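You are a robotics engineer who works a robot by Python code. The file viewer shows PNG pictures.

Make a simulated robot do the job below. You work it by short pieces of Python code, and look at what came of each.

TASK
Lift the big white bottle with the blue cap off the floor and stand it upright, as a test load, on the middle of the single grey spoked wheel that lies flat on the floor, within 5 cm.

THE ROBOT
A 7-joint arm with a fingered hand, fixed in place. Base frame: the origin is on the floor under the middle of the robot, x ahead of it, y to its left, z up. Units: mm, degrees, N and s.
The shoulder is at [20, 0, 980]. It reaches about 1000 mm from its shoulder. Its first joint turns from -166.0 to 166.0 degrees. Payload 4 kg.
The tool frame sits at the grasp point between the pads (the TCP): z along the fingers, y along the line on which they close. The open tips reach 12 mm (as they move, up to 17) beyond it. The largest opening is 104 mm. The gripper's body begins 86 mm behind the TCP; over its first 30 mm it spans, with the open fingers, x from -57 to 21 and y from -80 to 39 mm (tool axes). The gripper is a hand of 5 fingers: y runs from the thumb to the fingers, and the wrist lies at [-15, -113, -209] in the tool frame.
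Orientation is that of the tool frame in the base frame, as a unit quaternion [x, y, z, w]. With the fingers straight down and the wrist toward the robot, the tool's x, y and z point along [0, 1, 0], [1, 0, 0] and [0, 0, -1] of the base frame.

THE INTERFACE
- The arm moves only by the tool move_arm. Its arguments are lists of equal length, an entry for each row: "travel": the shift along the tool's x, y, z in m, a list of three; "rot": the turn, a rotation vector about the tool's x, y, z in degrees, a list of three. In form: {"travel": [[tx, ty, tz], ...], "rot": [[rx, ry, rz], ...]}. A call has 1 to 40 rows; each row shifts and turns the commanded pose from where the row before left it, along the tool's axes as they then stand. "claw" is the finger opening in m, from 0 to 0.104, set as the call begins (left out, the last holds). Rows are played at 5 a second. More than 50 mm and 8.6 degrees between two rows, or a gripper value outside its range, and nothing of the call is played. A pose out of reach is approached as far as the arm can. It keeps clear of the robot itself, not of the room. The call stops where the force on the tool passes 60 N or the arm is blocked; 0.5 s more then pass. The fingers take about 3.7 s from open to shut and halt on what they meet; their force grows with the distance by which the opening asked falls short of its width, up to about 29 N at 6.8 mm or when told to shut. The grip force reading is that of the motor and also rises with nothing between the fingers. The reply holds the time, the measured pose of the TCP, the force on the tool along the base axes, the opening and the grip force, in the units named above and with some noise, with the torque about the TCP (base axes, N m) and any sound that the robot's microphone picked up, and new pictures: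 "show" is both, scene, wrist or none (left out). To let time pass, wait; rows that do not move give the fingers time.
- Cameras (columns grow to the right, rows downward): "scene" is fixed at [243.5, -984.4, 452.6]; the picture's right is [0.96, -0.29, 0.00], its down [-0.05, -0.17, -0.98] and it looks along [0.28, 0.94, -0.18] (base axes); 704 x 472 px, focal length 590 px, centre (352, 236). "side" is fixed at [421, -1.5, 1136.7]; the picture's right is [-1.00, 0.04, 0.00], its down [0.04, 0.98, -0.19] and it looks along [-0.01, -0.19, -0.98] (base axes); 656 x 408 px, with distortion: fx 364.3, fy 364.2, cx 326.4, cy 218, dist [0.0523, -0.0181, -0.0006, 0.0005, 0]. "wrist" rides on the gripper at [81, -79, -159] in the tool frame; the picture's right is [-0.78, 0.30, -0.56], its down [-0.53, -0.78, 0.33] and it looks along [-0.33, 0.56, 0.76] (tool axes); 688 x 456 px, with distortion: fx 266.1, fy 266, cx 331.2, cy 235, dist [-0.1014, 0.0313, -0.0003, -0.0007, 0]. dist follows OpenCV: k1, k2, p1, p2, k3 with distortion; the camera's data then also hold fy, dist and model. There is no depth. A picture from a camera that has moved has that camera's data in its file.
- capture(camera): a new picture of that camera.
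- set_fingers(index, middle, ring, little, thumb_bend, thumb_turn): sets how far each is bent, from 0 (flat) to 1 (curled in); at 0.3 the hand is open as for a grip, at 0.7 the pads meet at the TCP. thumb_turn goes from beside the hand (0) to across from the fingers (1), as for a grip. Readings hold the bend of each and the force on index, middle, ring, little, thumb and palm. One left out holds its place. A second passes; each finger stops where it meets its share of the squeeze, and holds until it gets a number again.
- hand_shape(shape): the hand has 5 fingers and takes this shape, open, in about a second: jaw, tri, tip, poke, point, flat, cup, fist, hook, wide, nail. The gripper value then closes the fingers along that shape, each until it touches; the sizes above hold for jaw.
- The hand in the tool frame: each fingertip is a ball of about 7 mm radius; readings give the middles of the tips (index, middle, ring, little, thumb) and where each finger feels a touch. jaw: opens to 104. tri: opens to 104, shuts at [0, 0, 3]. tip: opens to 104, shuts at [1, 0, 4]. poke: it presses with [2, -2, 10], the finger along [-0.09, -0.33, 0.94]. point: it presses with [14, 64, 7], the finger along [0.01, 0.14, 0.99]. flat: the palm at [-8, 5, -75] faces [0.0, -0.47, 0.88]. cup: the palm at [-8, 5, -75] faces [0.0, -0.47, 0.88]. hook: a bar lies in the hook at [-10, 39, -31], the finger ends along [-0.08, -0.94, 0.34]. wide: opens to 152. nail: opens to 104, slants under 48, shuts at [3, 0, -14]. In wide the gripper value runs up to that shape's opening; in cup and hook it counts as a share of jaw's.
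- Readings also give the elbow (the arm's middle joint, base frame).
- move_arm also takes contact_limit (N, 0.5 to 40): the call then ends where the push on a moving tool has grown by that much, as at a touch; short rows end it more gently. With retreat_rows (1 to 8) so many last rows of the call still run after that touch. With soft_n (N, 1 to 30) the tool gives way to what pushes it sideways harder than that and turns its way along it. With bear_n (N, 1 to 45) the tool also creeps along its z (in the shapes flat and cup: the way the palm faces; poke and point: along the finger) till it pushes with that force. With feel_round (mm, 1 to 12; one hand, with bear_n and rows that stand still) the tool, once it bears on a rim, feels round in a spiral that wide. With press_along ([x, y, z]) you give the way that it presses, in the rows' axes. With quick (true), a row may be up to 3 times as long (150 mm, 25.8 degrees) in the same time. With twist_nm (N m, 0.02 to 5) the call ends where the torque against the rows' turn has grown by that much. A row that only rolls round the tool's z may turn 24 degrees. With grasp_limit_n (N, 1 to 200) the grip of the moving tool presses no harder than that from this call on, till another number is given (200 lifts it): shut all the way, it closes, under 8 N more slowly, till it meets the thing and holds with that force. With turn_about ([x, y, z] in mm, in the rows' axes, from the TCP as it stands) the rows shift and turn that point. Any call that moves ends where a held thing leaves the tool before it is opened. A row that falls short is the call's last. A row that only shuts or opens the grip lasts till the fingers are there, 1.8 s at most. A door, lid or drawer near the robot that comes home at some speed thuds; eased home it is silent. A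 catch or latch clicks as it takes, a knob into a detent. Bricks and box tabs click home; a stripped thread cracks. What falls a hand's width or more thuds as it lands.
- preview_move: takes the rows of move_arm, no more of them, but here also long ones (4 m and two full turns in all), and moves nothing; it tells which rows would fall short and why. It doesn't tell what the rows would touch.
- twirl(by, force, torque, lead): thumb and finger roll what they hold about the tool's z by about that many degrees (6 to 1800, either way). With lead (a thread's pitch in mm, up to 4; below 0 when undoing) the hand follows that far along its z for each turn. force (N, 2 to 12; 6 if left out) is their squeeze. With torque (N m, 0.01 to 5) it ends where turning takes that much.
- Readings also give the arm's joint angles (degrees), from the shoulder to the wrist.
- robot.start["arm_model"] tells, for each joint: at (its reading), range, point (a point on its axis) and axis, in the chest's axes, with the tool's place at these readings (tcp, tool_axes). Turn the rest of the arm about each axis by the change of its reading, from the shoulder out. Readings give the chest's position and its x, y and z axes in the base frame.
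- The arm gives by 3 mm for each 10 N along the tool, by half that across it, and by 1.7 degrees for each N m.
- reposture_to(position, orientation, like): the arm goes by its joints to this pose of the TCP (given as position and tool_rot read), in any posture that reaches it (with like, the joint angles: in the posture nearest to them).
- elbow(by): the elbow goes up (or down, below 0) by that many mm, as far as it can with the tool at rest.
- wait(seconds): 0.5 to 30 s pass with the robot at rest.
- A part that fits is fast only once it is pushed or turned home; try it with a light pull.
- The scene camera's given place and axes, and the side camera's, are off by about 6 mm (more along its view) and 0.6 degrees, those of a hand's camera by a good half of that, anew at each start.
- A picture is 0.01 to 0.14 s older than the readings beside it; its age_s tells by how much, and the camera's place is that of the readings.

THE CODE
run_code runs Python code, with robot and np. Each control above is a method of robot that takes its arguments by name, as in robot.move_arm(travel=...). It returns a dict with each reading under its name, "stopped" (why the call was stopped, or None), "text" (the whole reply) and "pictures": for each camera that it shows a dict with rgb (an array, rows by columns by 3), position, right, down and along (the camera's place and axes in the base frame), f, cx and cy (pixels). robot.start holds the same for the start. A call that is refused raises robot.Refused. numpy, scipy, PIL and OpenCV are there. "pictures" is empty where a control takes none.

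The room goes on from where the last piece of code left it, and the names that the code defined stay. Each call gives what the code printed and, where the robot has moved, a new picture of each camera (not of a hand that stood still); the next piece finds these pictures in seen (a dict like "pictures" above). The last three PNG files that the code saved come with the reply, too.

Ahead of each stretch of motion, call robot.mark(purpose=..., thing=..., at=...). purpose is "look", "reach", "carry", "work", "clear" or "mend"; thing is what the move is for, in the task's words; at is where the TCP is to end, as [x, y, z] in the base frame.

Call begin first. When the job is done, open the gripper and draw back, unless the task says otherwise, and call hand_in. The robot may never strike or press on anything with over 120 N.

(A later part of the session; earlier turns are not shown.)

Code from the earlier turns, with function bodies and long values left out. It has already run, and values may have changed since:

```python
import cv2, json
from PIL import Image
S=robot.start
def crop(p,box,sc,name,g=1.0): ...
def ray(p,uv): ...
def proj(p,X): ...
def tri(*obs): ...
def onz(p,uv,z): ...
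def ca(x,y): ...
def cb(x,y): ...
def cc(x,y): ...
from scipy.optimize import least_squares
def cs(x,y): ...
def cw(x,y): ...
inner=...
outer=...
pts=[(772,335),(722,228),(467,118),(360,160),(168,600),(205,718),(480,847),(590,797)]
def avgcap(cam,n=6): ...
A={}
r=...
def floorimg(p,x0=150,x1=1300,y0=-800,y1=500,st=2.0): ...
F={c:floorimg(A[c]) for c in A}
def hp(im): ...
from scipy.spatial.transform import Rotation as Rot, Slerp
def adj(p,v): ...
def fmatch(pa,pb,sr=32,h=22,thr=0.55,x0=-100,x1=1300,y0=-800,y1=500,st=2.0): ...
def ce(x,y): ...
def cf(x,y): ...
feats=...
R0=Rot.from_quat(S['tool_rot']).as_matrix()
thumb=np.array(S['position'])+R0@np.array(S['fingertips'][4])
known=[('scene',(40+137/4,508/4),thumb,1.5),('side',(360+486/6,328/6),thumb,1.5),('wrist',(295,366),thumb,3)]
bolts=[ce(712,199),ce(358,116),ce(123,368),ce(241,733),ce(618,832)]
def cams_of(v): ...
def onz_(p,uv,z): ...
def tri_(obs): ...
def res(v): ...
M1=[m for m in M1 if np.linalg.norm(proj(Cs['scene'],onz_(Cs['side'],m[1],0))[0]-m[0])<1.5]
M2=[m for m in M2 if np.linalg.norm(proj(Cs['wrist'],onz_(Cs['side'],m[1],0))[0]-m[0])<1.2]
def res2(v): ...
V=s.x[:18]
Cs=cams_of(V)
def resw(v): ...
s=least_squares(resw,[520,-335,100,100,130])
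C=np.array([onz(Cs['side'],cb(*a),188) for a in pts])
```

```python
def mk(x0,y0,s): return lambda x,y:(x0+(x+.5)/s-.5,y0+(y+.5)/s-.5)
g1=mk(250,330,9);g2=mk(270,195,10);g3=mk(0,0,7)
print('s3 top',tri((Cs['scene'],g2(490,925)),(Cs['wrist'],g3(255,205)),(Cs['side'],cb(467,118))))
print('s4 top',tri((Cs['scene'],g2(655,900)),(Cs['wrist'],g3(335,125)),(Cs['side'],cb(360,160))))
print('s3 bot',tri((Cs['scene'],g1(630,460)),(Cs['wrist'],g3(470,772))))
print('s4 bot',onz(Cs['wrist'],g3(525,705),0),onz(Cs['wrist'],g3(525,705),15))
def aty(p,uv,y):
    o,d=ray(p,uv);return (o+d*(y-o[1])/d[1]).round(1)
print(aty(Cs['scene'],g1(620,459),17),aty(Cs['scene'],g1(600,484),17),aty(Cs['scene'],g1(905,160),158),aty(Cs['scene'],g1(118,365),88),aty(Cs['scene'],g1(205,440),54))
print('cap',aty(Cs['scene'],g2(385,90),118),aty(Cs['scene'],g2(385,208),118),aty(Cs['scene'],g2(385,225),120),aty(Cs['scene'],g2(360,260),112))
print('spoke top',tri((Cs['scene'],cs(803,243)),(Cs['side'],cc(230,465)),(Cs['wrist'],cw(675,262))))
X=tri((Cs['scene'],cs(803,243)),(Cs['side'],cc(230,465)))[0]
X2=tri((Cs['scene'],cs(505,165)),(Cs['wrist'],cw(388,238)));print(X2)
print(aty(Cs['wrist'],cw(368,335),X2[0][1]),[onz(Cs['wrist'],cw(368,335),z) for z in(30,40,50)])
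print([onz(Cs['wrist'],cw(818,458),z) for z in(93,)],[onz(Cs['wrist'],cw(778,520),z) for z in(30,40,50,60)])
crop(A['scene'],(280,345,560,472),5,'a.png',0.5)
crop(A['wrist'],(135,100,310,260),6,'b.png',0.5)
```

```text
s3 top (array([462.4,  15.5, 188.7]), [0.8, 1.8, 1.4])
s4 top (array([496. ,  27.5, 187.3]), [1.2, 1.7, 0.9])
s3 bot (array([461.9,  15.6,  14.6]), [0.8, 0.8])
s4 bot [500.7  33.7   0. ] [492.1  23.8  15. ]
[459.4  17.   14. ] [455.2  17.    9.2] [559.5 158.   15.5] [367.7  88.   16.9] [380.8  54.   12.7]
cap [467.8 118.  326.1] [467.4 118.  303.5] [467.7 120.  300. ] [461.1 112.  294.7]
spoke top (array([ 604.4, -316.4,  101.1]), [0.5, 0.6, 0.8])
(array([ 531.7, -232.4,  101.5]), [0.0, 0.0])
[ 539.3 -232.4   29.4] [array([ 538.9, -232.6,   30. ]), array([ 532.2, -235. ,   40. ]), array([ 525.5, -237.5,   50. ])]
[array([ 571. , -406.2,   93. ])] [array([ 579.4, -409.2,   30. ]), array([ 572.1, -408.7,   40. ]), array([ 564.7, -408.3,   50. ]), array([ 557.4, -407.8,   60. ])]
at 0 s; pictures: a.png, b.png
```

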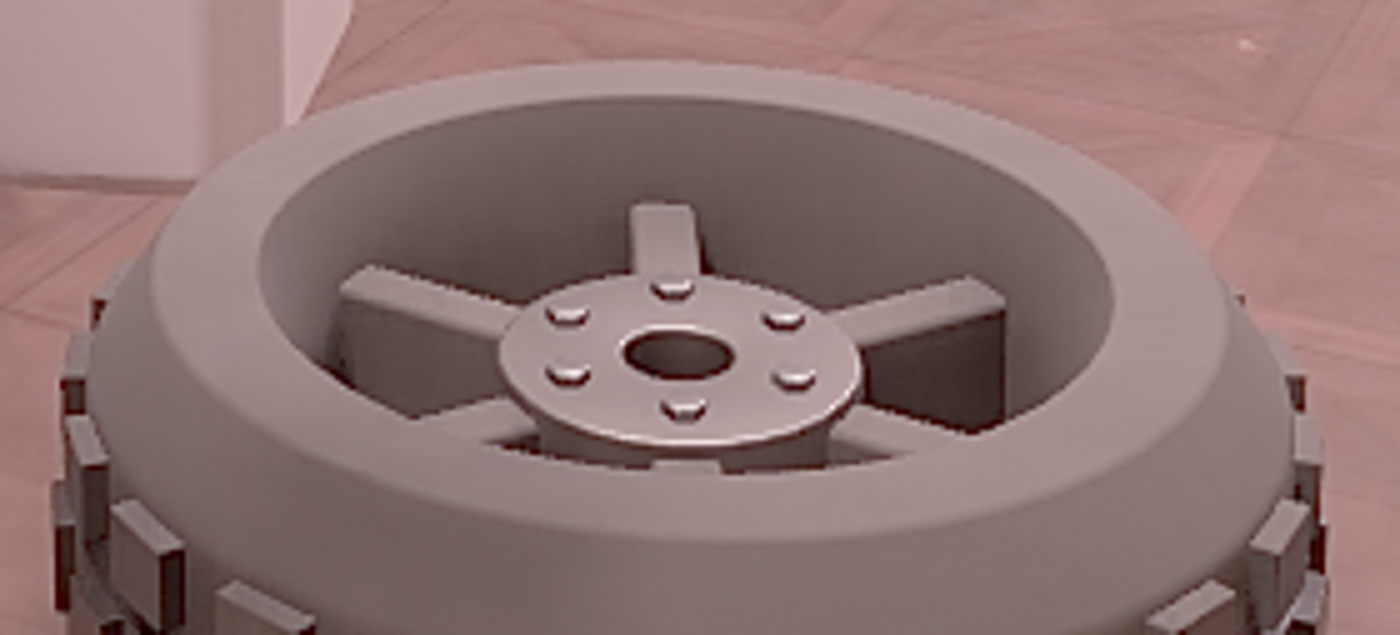

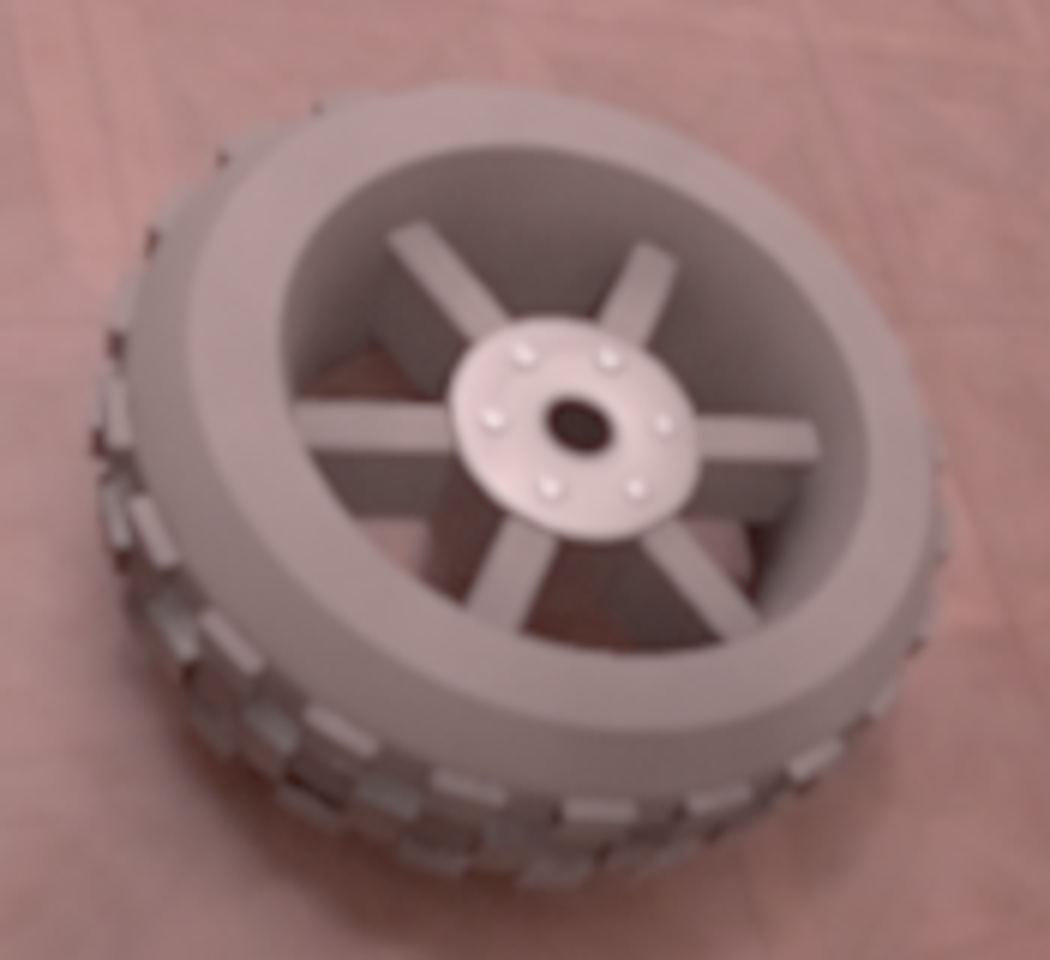

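```python
def Rdown(yaw):
    a=np.radians(yaw);y=np.array([np.cos(a),np.sin(a),0]);z=np.array([0,0,-1.]);return Rot.from_matrix(np.c_[np.cross(y,z),y,z])
def rows_from(ps,Rs):
    T=[];Q=[]
    for i in range(1,len(ps)):
        T.append((Rs[i-1].inv().apply(ps[i]-ps[i-1])/1000).tolist());Q.append(np.degrees((Rs[i-1].inv()*Rs[i]).as_rotvec()).tolist())
    return T,Q
def bez(ctrl,R0,R1,n,rw=(0,1)):
    from math import comb
    ctrl=np.array(ctrl,float);k=len(ctrl)-1;u=np.linspace(0,1,600)
    B=sum(comb(k,i)*(u**i*(1-u)**(k-i))[:,None]*ctrl[i] for i in range(k+1))
    L=np.r_[0,np.cumsum(np.linalg.norm(np.diff(B,axis=0),axis=1))];L/=L[-1]
    t=np.linspace(0,1,n+1);s=(1-np.cos(np.pi*t))/2
    ps=np.c_[[np.interp(s,L,B[:,j]) for j in range(3)]].T
    w=np.clip((s-rw[0])/(rw[1]-rw[0]),0,1)
    Rs=Slerp([0,1],Rot.concatenate([R0,R1]))(w)
    return rows_from(ps,Rs)
d=(C[4]-C[3])+(C[7]-C[0]);yawB=np.degrees(np.arctan2(d[1],d[0]));print(yawB)
Rg=Rdown(yawB);cap=np.array([472.9,143.3,326])
G=np.array([cap[0],cap[1],319.])+Rg.apply([1.5,0,0])
p0=np.array([220,-460.5,468]);R0=Rdown(0)
pre=G+[0,0,55]
T,Q=bez([p0,[400,-200,468],pre+[0,0,90],pre],R0,Rg,24)
print(np.linalg.norm(T,axis=1).max(),np.linalg.norm(Q,axis=1).max())
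print(robot.preview_move(travel=T,rot=Q)['text'])
T2,Q2=rows_from([pre,G,G+[0,0,170],np.array([530,-327,490]),np.array([530,-327,430])],[Rg,Rg,Rg,Rdown(0),Rdown(0)])
print(robot.preview_move(travel=T+T2,rot=Q+Q2)['text'])
```

```text
64.44775871320802
0.04480795380801296 4.206060270975847
every row is in reach
fingertips at the last pose, as now bent (base frame): [[492.0, 198.0, 370.0], [508.0, 192.0, 369.0], [523.0, 184.0, 373.0], [536.0, 176.0, 392.0], [447.0, 90.0, 371.0]]
every row is in reach
fingertips at the last pose, as now bent (base frame): [[588.0, -322.0, 427.0], [589.0, -339.0, 426.0], [589.0, -356.0, 430.0], [587.0, -371.0, 449.0], [471.0, -328.0, 428.0]]
at 0 s; pictures: scene, wrist, side
```

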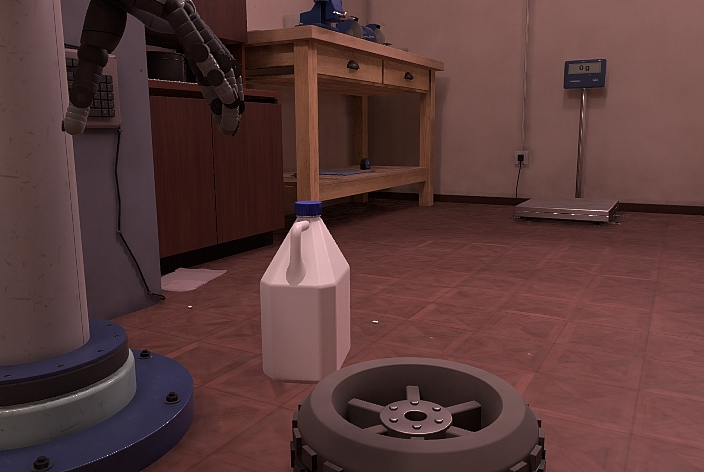

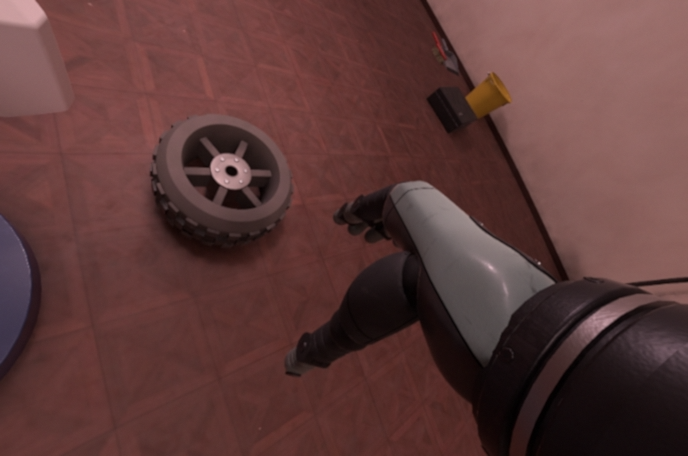

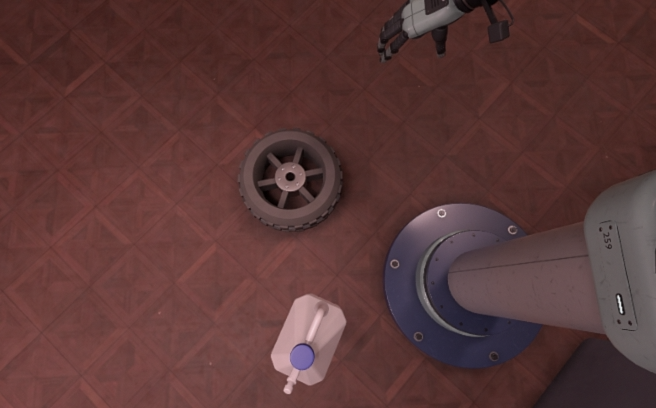

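```python
BOT="big white bottle with the blue cap"
robot.mark(purpose="reach",thing=BOT,at=pre.round(1).tolist())
r=robot.hand_shape(shape='tri')
r=robot.move_arm(travel=T,rot=Q,claw=0.076);print(r['text']);rpre=r
```

```text
time: 6.2
position: [470.7, 145.0, 373.0]
tool_rot: [0.221, 0.975, -0.002, -0.001]
wrist_force: [-0.2, 0.2, 0.0]
moment: [0.01, 0.01, 0.02]
opening: 76.3
finger_force: 0.1
shape: tri
bend: [0.41, 0.41, 0.95, 0.96, 0.41, 0.99]
finger forces: [0.0, 0.0, 0.0, 0.0, 0.1, 0.0]
fingertips: [[8.9, 44.6, 3.5], [-8.4, 45.9, 3.9], [-24.8, -7.9, -55.4], [-35.5, -7.7, -62.0], [-0.6, -46.1, 3.1]]
joint angles: [28.1, 104.3, 37.4, 81.2, 2.3, -1.1, -102.9]
elbow: [344.5, -174.4, 886.1]
joints allow a turn about the tool's z of: [360.0, -150.0]
chest position: [-0.3, -0.3, 980.3]
chest axes: [[1.0, 0.0, 0.0], [0.0, 1.0, 0.0], [0.0, 0.0, 1.0]]
at 6 s; pictures: scene, wrist, side
```

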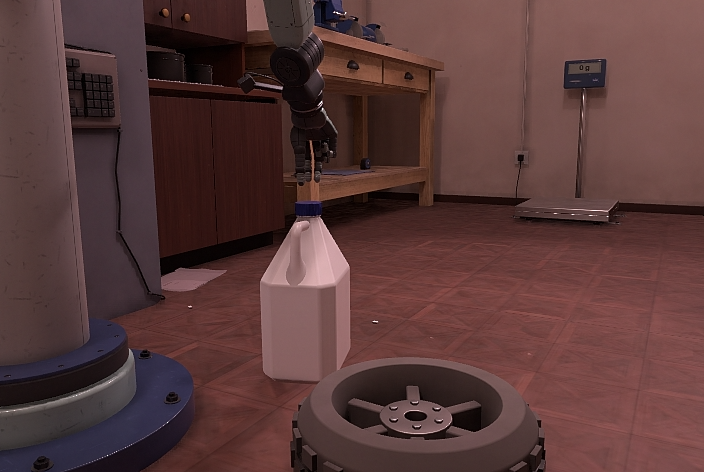

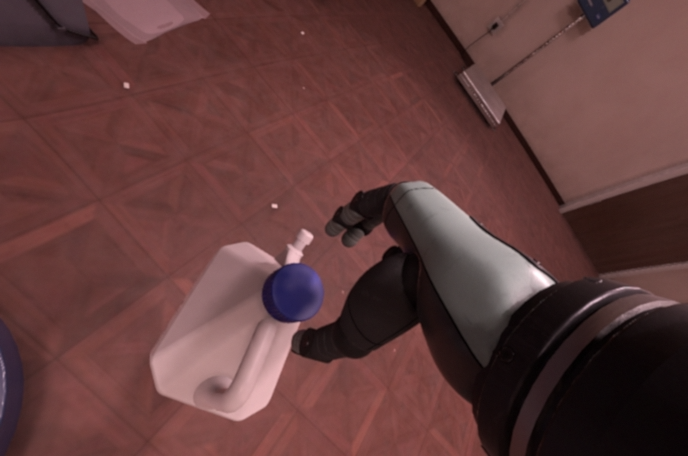

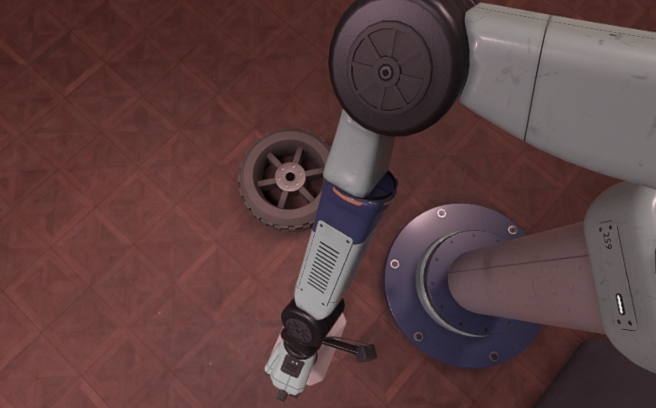

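```python
Rs0=Rot.from_quat(S['tool_rot'])
vt=np.r_[Rs0.inv().apply(V[12:15]),Rs0.inv().apply(V[15:18])]
def fix(c,p,r):
    if c=='wrist':
        R=Rot.from_quat(r['tool_rot']);return adj(p,np.r_[R.apply(vt[:3]),R.apply(vt[3:])])
    return adj(p,V[:6] if c=='scene' else V[6:12])
def look(r,n=4): return {c:fix(c,avgcap(c,n)[0],r) for c in['scene','side','wrist']}
B=look(r)
def circ(c,rad,n=48):
    a=np.linspace(0,2*np.pi,n);return np.array(c)+rad*np.c_[np.cos(a),np.sin(a),0*a]
def over(p,box,sc,name,lines=(),dots=(),g=0.7):
    im=Image.fromarray(np.clip(255*(np.clip(p['rgb'],0,255)/255.)**g,0,255).astype(np.uint8)).crop(box)
    im=np.array(im.resize((im.width*sc,im.height*sc),Image.BICUBIC))
    f=lambda X:((proj(p,X)-box[:2]+.5)*sc-.5).round().astype(np.int32)
    for L in lines:cv2.polylines(im,[f(L)],False,(0,255,0),1,cv2.LINE_AA)
    for X in dots:cv2.circle(im,tuple(int(a) for a in f(X)[0]),3,(255,255,0),-1)
    Image.fromarray(im).save(name)
tips=lambda r:np.array(r['position'])+Rot.from_quat(r['tool_rot']).apply(r['fingertips'])
L=[circ(cap,26),circ(cap-[0,0,22.5],26),np.r_[C,C[:1]]]
over(B['wrist'],(140,190,400,430),4,'a.png',L,tips(r))
over(B['scene'],(260,120,360,240),8,'b.png',L,tips(r))
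print('spout',tri((B['wrist'],(305,234)),(Cs['side'],cb(298,888))))
print('cap',tri((B['wrist'],(297,292)),(Cs['side'],cb(418,620)),(Cs['scene'],ca(392,112))))
```

```text
spout (array([511.3, 221.6, 270.8]), [0.5, 0.5])
cap (array([472.3, 143. , 325.5]), [1.3, 0.6, 0.8])
at 6 s; pictures: a.png, b.png
```

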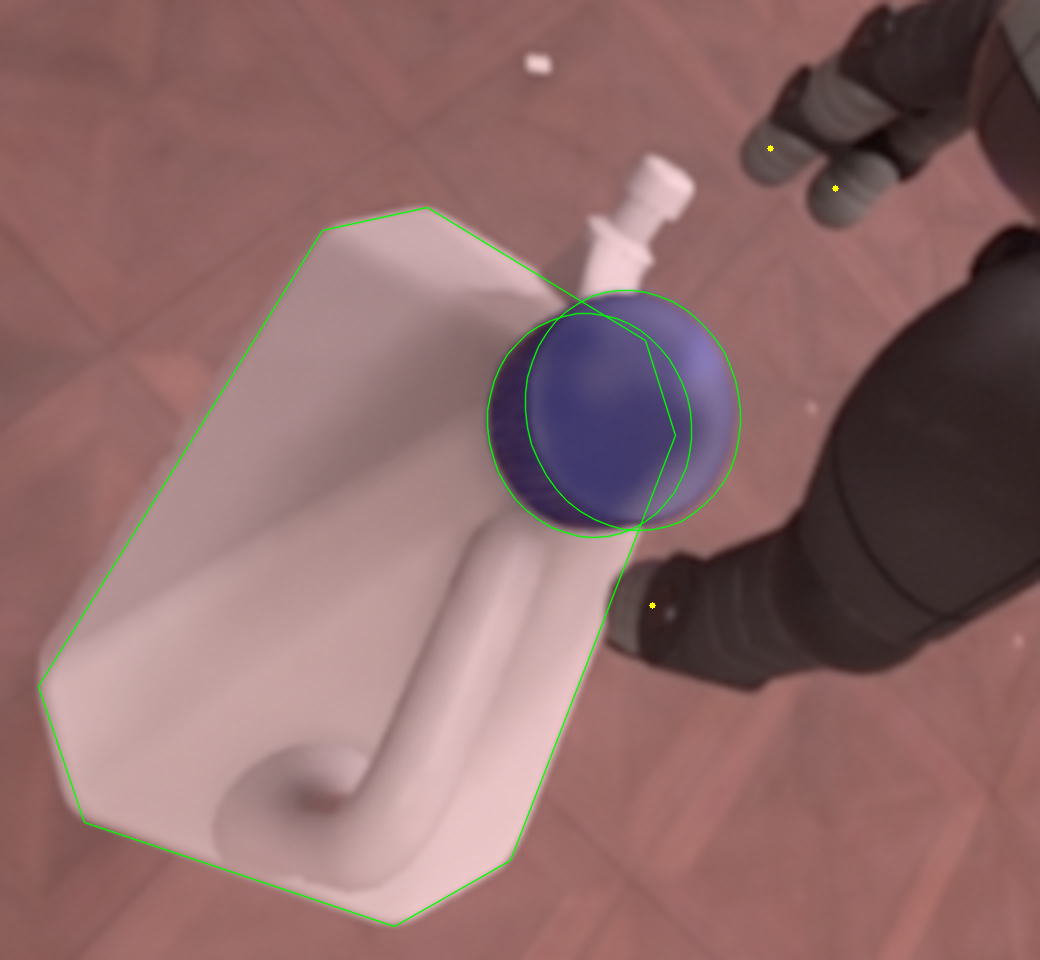

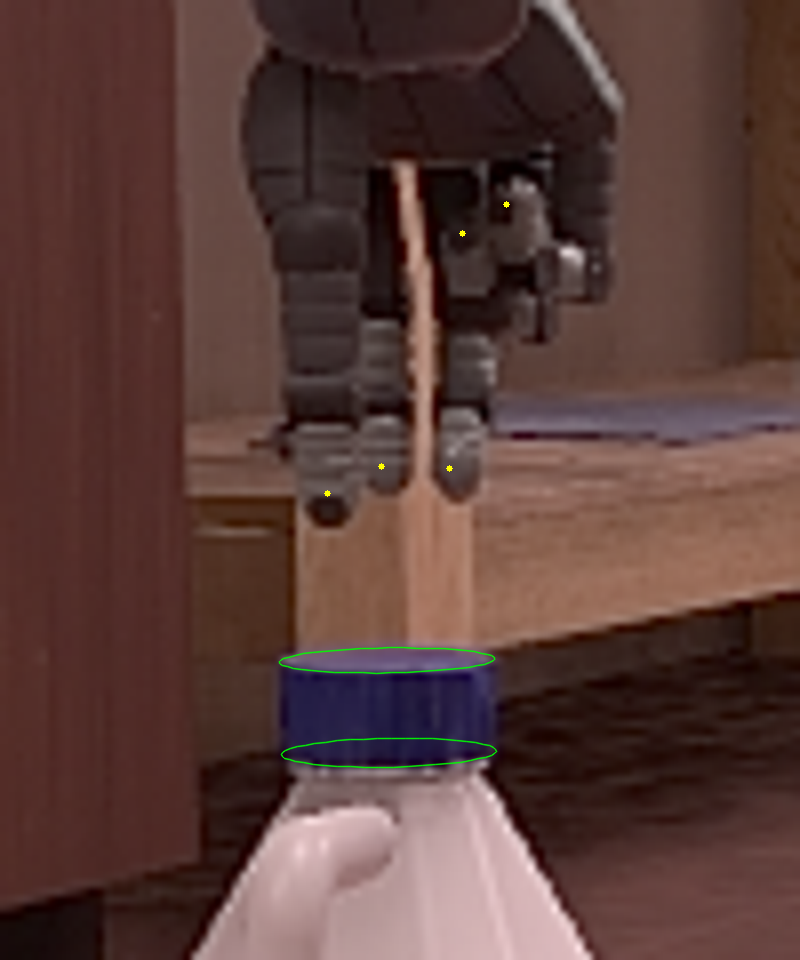

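```python
G=np.array([472.6,143.2,313.5])
robot.mark(purpose="reach",thing=BOT,at=G.tolist())
T,Q=bez([r['position'],G],Rg,Rg,7)
r=robot.move_arm(travel=T,rot=Q);print(r['text'])
if np.linalg.norm(r['wrist_force'])<3:
    r=robot.move_arm(travel=[[0,0,0]]*3,rot=[[0,0,0]]*3,claw=0.0);print(r['text'])
rg=r
```

```text
time: 7.9
position: [474.0, 140.6, 313.4]
tool_rot: [0.221, 0.975, -0.002, -0.001]
wrist_force: [0.5, 0.2, 0.2]
moment: [-0.04, 0.02, 0.03]
opening: 76.3
finger_force: 0.0
shape: tri
bend: [0.41, 0.41, 0.95, 0.96, 0.41, 0.99]
finger forces: [0.0, 0.0, 0.1, 0.0, 0.1, 0.0]
fingertips: [[8.9, 44.6, 3.5], [-8.4, 45.9, 3.9], [-24.8, -7.9, -55.4], [-35.5, -7.7, -62.0], [-0.6, -46.1, 3.1]]
joint angles: [27.8, 113.3, 38.8, 70.4, -1.3, 2.4, -104.7]
elbow: [328.8, -162.3, 827.7]
joints allow a turn about the tool's z of: [360.0, -130.0]
chest position: [-0.3, -0.3, 980.3]
chest axes: [[1.0, 0.0, 0.0], [0.0, 1.0, 0.0], [0.0, 0.0, 1.0]]
time: 10.1
position: [474.2, 140.8, 312.6]
tool_rot: [0.222, 0.975, -0.002, 0.0]
wrist_force: [1.8, 0.0, 1.0]
mean force: [0.39, 0.3, 0.16]
moment: [-0.02, 0.03, 0.02]
opening: 38.2
finger_force: 29.3
shape: tri
bend: [0.52, 0.53, 0.99, 1.0, 0.55, 1.0]
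finger forces: [13.4, 15.3, 0.0, 0.0, 27.0, 0.0]
fingertips: [[10.1, 30.3, 4.7], [-7.6, 27.8, 4.6], [-24.8, -7.7, -61.2], [-36.4, -7.8, -66.5], [0.5, -27.8, 3.5]]
touch: [[8.3, 26.1, 3.8], [-6.9, 25.0, 3.7], -, -, [1.3, -23.1, 3.5]]
joint angles: [27.7, 113.3, 38.8, 70.3, -1.3, 2.4, -104.6]
elbow: [329.8, -163.4, 828.6]
joints allow a turn about the tool's z of: [360.0, -130.0]
chest position: [-0.3, -0.3, 980.3]
chest axes: [[1.0, 0.0, 0.0], [0.0, 1.0, 0.0], [0.0, 0.0, 1.0]]
at 10 s; pictures: scene, wrist, side
```

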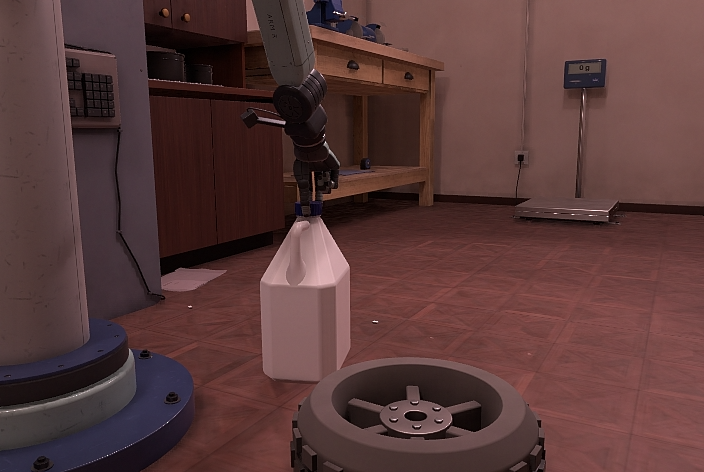

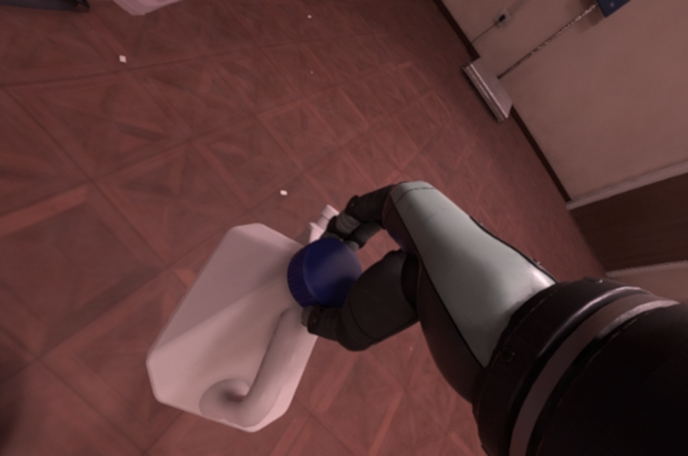

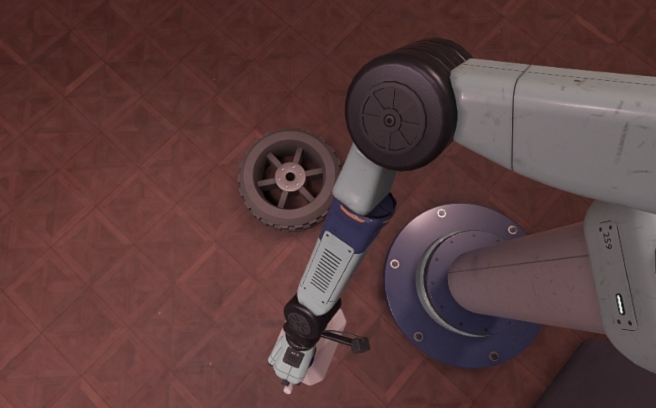

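```python
Bg=look(r)
robot.mark(purpose="carry",thing=BOT,at=(np.array(r['position'])+[0,0,25]).tolist())
T,Q=bez([[0,0,0],[0,0,25]],Rg,Rg,6)
r=robot.move_arm(travel=T+[[0,0,0]]*2,rot=Q+[[0,0,0]]*2);print(r['text'])
```

```text
time: 12.4
position: [474.2, 143.2, 339.9]
tool_rot: [0.221, 0.975, 0.0, 0.001]
wrist_force: [0.6, 1.6, -21.8]
mean force: [-0.09, -0.33, -20.9]
moment: [0.23, -0.18, -0.02]
opening: 34.6
finger_force: 29.1
shape: tri
bend: [0.53, 0.54, 1.0, 1.0, 0.55, 1.0]
finger forces: [13.3, 13.7, 0.0, 0.0, 26.5, 0.1]
fingertips: [[8.5, 29.9, 4.0], [-9.4, 26.7, 3.7], [-23.6, -5.0, -65.3], [-36.7, -5.1, -69.5], [1.6, -29.3, 3.1]]
touch: [[7.5, 25.3, 4.8], [-8.1, 23.1, 4.1], -, -, [1.1, -24.7, 3.1]]
joint angles: [28.5, 109.8, 38.5, 75.2, -1.1, 0.7, -103.4]
elbow: [332.3, -170.6, 852.2]
joints allow a turn about the tool's z of: [360.0, -140.0]
chest position: [-0.0, -0.2, 980.3]
chest axes: [[1.0, 0.0, -0.0003], [0.0, 1.0, -0.0001], [0.0003, 0.0001, 1.0]]
at 12 s; pictures: scene, wrist, side
```

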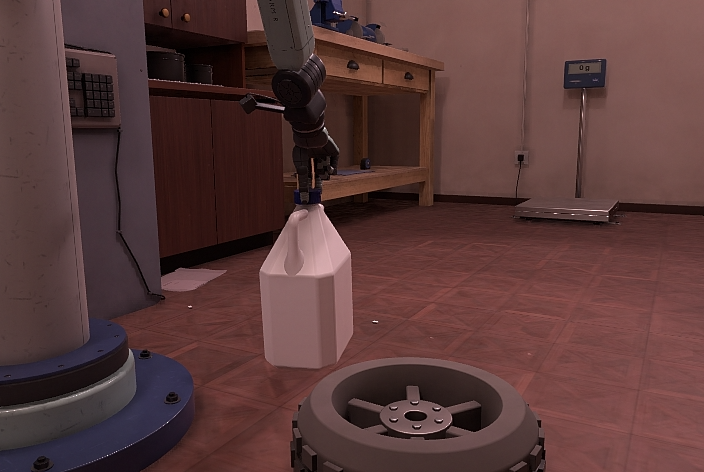

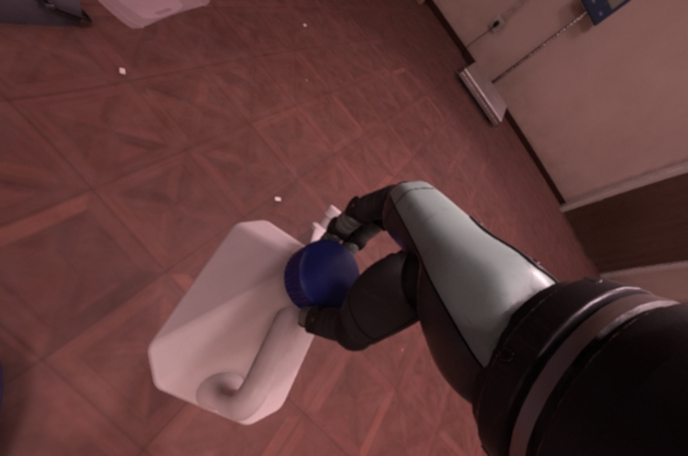

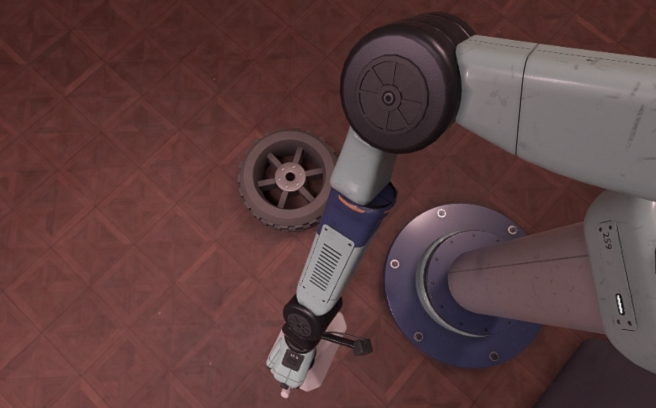

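```python
from scipy.spatial import ConvexHull
from scipy.ndimage import map_coordinates
def octv(a,b,c,z): return np.array([[-a+c,b,z],[-a,b-c,z],[-a,-b+c,z],[-a+c,-b,z],[a-c,-b,z],[a,-b+c,z],[a,b-c,z],[a-c,b,z]])
def model(m):
    a,b,c,z0,z1,e,rc=m
    return np.r_[octv(a,b,c,z0),octv(a,b,c,z1),circ([e,0,298],22,9)[:8]],np.r_[circ([e,0,303.5],rc,25)[:24],circ([e,0,325],rc,25)[:24]]
def place(X,q): return (Rot.from_rotvec(np.radians([q[3],q[4],0]))*Rot.from_euler('z',q[5],degrees=True)).apply(X)+q[:3]
def edges(p,m,q,w=3):
    out=[];im=p['rgb'].astype(float)
    for part,Xm in enumerate(model(m)):
        ch=im[...,1] if part==0 else im[...,2]-im[...,0]
        uv=proj(p,place(Xm,q));h=ConvexHull(uv).vertices;cen=uv[h].mean(0)
        for i,j in zip(h,np.roll(h,-1)):
            if part==0 and(i>=16 or j>=16):continue
            Lp=np.linalg.norm(uv[i]-uv[j]);n=max(1,int(Lp/4))
            for t in (np.arange(n)+.5)/n*.8+.1:
                a,b=proj(p,place(np.array([Xm[i]*(1-t)+Xm[j]*t,Xm[i]*(1-t-.02)+Xm[j]*(t+.02)]),q))
                if not(w+2<a[0]<im.shape[1]-w-2 and w+2<a[1]<im.shape[0]-w-2):continue
                d=(b-a)/np.linalg.norm(b-a);nn=np.array([d[1],-d[0]]);nn*=np.sign(nn@(a-cen))
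                ss=np.arange(-w-1,w+1.01,.25);pp=a+ss[:,None]*nn
                v=np.mean([map_coordinates(ch,[pp[:,1]+k*d[1],pp[:,0]+k*d[0]],order=1) for k in(-1,0,1)],0)
                g=v[:-8]-v[8:];k=g.argmax()
                if g[k]<14 or k in(0,len(g)-1):continue
                if part==0 and (v[k]<80 or v[k+8]<30):continue
                lo,hi=max(0,k-4),min(len(g),k+5);ww=np.clip(g[lo:hi]-.6*g[k],0,None)
                out.append((part,i,j,t,a+nn*(ww@ss[4:-4][lo:hi]/ww.sum()),nn))
    return out
def eres(p,E,m,q):
    if not E:return np.zeros(0)
    Ms=model(m);X=np.array([Ms[e[0]][e[1]]*(1-e[3])+Ms[e[0]][e[2]]*e[3] for e in E])
    return ((proj(p,place(X,q))-np.array([e[4] for e in E]))*np.array([e[5] for e in E])).sum(1)
def fit(ps,m,q,ws=(6,4,2.5,2),freem=False):
    q=np.array(q,float);m=np.array(m,float)
    for w in ws:
        Es=[edges(p,m,q,w) for p in ps]
        f=lambda v:np.concatenate([eres(p,E,v[6:] if freem else m,v[:6]) for p,E in zip(ps,Es)]+([v[2:5]*100] if freem else []))
        s=least_squares(f,np.r_[q,m] if freem else q,loss='cauchy',f_scale=max(.4,w/5))
        q=s.x[:6];m=s.x[6:] if freem else m
    print('fit',q.round(2),[len(E) for E in Es],[np.median(np.abs(eres(p,E,m,q))).round(2) for p,E in zip(ps,Es) if E])
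    return q,m
def wire(m,q):
    a,b=[place(X,q) for X in model(m)]
    return [a[[0,1,2,3,4,5,6,7,0]],a[[8,9,10,11,12,13,14,15,8]],b[:24],b[24:]]+[a[[i,i+8]] for i in range(8)]
q0,m=fit([Cs['scene'],Cs['side'],Cs['wrist'],B['wrist']],[98,71,25.5,15,188,21.5,26],[463.6,123.9,0,0,0,64.4],ws=(3,2,2),freem=True);print(m.round(1))
qg,_=fit(list(Bg.values()),m,q0)
B1=look(r);r1=r
q1,_=fit(list(B1.values()),m,q0+[3,6,27,1,-.5,0])
def inhand(q,r):
    R=Rot.from_quat(r['tool_rot']);return R.inv().apply(place(np.array([[m[5],0,326],[0,0,0]]),q)-r['position']).round(1)
print(inhand(qg,rg),inhand(q1,r1))
r=robot.wait(seconds=1.5);print(r['text'])
B2=look(r);r2=r
q2,_=fit(list(B2.values()),m,q1);print(inhand(q2,r2))
over(B2['wrist'],(140,190,400,430),4,'a.png',wire(m,q2),tips(r))
over(B2['scene'],(240,150,380,390),5,'b.png',wire(m,q2),tips(r))
```

```text
fit [463.57 124.56  -0.     0.     0.    64.01] [82, 80, 10, 117] [np.float64(0.14), np.float64(0.19), np.float64(0.25), np.float64(0.26)]
[ 98.   71.1  24.3  13.1 190.2  21.5  25.5]
fit [ 4.6529e+02  1.2374e+02 -3.9000e-01 -3.9000e-01 -5.0000e-01  6.4140e+01] [84, 35, 106] [np.float64(0.44), np.float64(0.23), np.float64(0.25)]
fit [472.54 139.77  22.99   2.65  -1.99  61.47] [85, 36, 116] [np.float64(0.13), np.float64(0.21), np.float64(0.17)]
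[[  4.1   2.9 -13. ]
 [  0.9 -18.  313.1]] [[  2.6  -0.9  -9.8]
 [  0.6  -4.  316.9]]
time: 13.9
position: [474.2, 142.9, 340.1]
tool_rot: [0.222, 0.975, 0.0, 0.002]
wrist_force: [0.3, 0.1, -21.4]
mean force: [-0.05, 0.15, -21.37]
moment: [0.14, -0.13, -0.02]
opening: 34.6
finger_force: 29.0
shape: tri
bend: [0.53, 0.54, 1.0, 1.0, 0.55, 1.0]
finger forces: [13.0, 13.3, 0.0, 0.1, 26.3, 0.1]
fingertips: [[8.5, 29.9, 4.0], [-9.4, 26.7, 3.7], [-23.6, -5.0, -65.3], [-36.7, -5.1, -69.5], [1.6, -29.3, 3.1]]
touch: [[8.7, 25.0, 3.1], [-8.5, 23.3, 3.4], -, -, [2.2, -24.9, 2.8]]
joint angles: [28.6, 109.8, 38.5, 75.3, -1.2, 0.6, -103.4]
elbow: [332.3, -170.6, 852.2]
chest position: [-0.0, -0.2, 980.3]
chest axes: [[1.0, 0.0, -0.0003], [0.0, 1.0, -0.0001], [0.0003, 0.0001, 1.0]]
fit [471.82 138.66  23.38   2.57  -1.9   61.34] [83, 35, 116] [np.float64(0.14), np.float64(0.12), np.float64(0.19)]
[[  2.6  -1.3 -10. ]
 [  1.5  -5.1 316.7]]
at 14 s; pictures: scene, wrist, side, a.png, b.png
```

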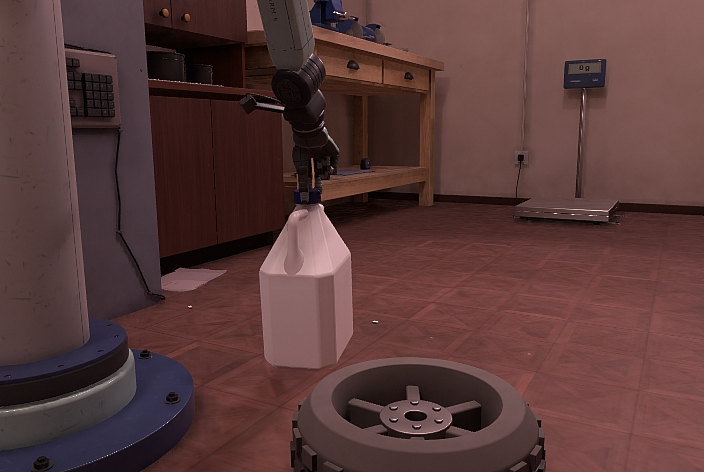

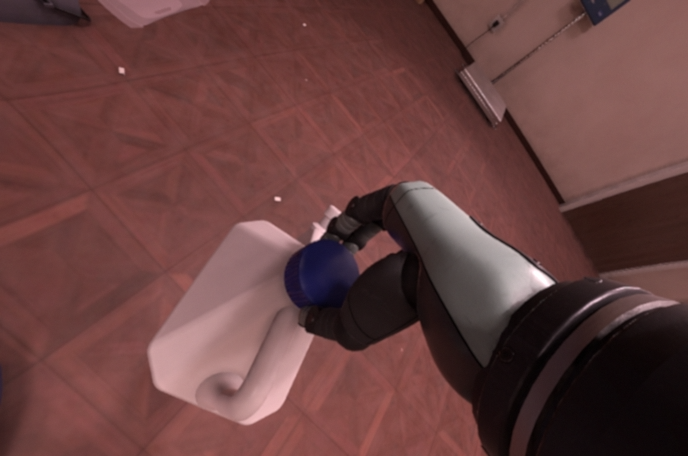

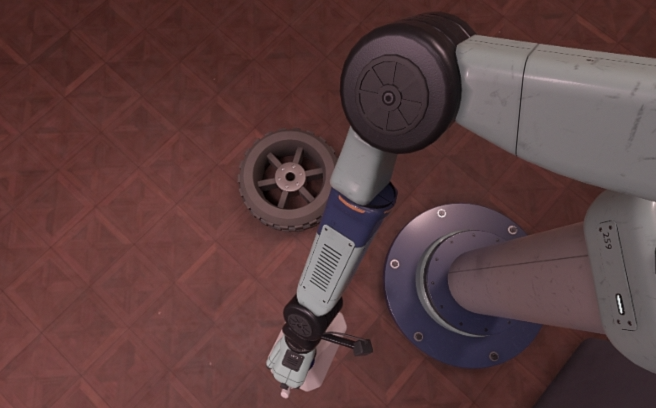

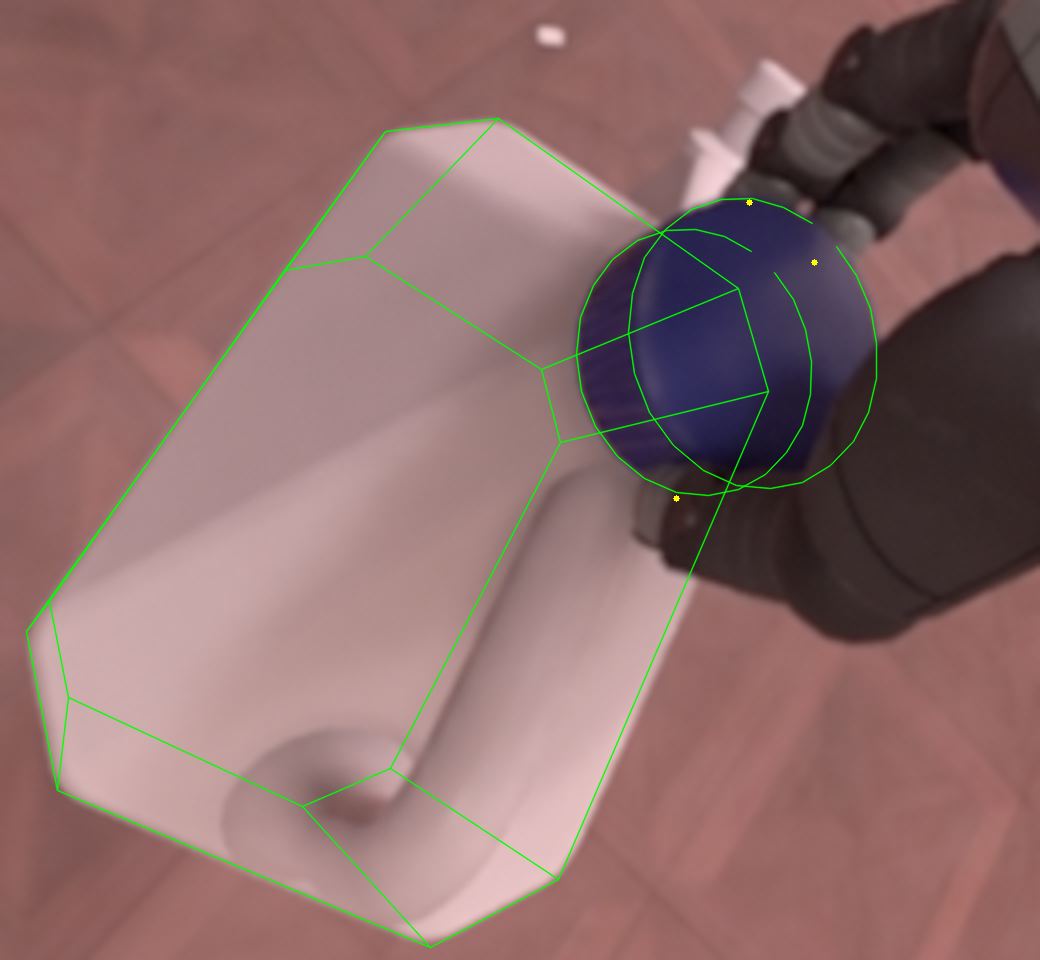

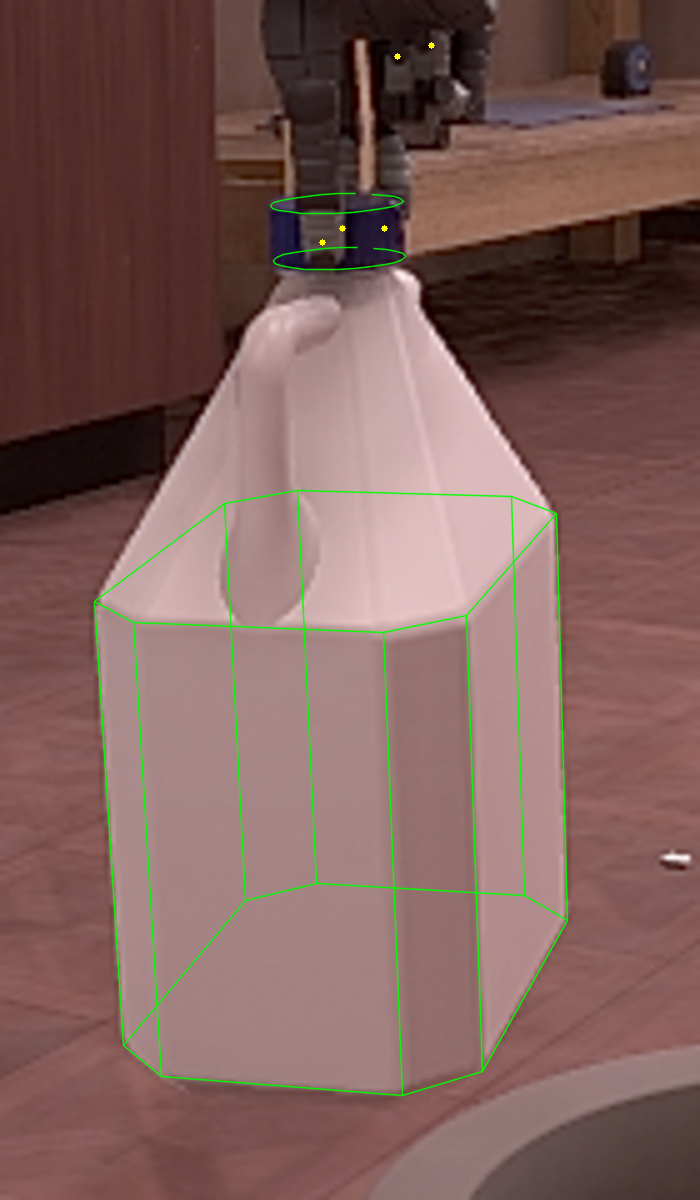

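```python
Wc=np.array([507.7,-326.7,131.3])
Rz=Rot.from_euler('z',-50,degrees=True)
Rp=Rz*Rot.from_rotvec(-np.radians([q2[3],q2[4],0]))*Rg
u=Rot.from_euler('z',q2[5]-50,degrees=True).apply([1,0,0])
pe=Wc+[0,0,22]-Rp.apply([1.5,-5.1,316.7])-u*8
ps=np.array(r['position'])
T,Q=bez([ps,ps+[0,0,200],pe+[0,130,60],pe],Rg,Rp,34,rw=(0.1,1))
p=ps.copy();R=Rg
for t,q_ in zip(T,Q):
    p=p+R.apply(t)*1000;R=R*Rot.from_rotvec(np.radians(q_));b=p+R.apply([1.5,-5.1,316.7])
    if np.linalg.norm(b[:2]-Wc[:2])<290: assert b[2]>150,b
print(pe,robot.preview_move(travel=T,rot=Q)['text'])
robot.mark(purpose="carry",thing=BOT,at=pe.round(1).tolist())
r=robot.move_arm(travel=T+[[0,0,0]]*3,rot=Q+[[0,0,0]]*3);print(r['text'])
B3=look(r);r3=r
q3,_=fit(list(B3.values()),m,[Wc[0],Wc[1],153,0.3,-1.6,q2[5]-50],ws=(8,6,4,2.5,2));print(inhand(q3,r3))
WL=[circ(Wc,105),circ(Wc,132.3)]
over(B3['wrist'],(110,190,400,456),4,'a.png',wire(m,q3)+WL,tips(r))
over(B3['scene'],(280,90,560,472),3,'b.png',wire(m,q3)+WL,tips(r))
over(B3['side'],(220,90,360,240),7,'c.png',wire(m,q3)+WL,tips(r))
```

```text
[ 522.75393052 -327.3671036   469.21458689] every row is in reach
fingertips at the last pose, as now bent (base frame): [[547.0, -313.0, 463.0], [550.0, -331.0, 463.0], [527.0, -354.0, 533.0], [530.0, -366.0, 538.0], [493.0, -334.0, 467.0]]
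time: 22.1
position: [523.4, -328.1, 467.0]
tool_rot: [0.613, 0.79, -0.02, -0.019]
wrist_force: [0.7, 0.4, -20.3]
mean force: [0.06, -0.13, -20.9]
moment: [0.02, -0.37, 0.05]
opening: 35.0
finger_force: 28.6
shape: tri
bend: [0.53, 0.54, 1.0, 1.0, 0.55, 1.0]
finger forces: [12.8, 14.3, 0.0, 0.0, 26.5, 0.1]
fingertips: [[8.5, 29.9, 4.0], [-9.4, 26.7, 3.7], [-23.6, -5.0, -65.3], [-36.7, -5.1, -69.5], [0.5, -28.9, 2.7]]
touch: [[8.4, 24.5, 4.2], [-8.1, 23.5, 4.5], -, -, [2.0, -25.1, 2.2]]
joint angles: [61.1, 88.9, 30.2, 69.2, 11.0, 14.3, -87.5]
elbow: [201.1, -332.7, 987.2]
joints allow a turn about the tool's z of: [190.0, -80.0]
chest position: [-0.0, -0.5, 980.3]
chest axes: [[1.0, 0.0, -0.0004], [0.0, 1.0, 0.0002], [0.0004, -0.0002, 1.0]]
fit [ 509.16 -335.77  153.3    -1.42   -1.65   11.01] [93, 56, 113] [np.float64(0.14), np.float64(0.25), np.float64(0.41)]
[[  5.1  -2.1 -12.4]
 [ -5.6   1.5 314.1]]
at 22 s; pictures: scene, wrist, side, a.png, b.png, c.png
```

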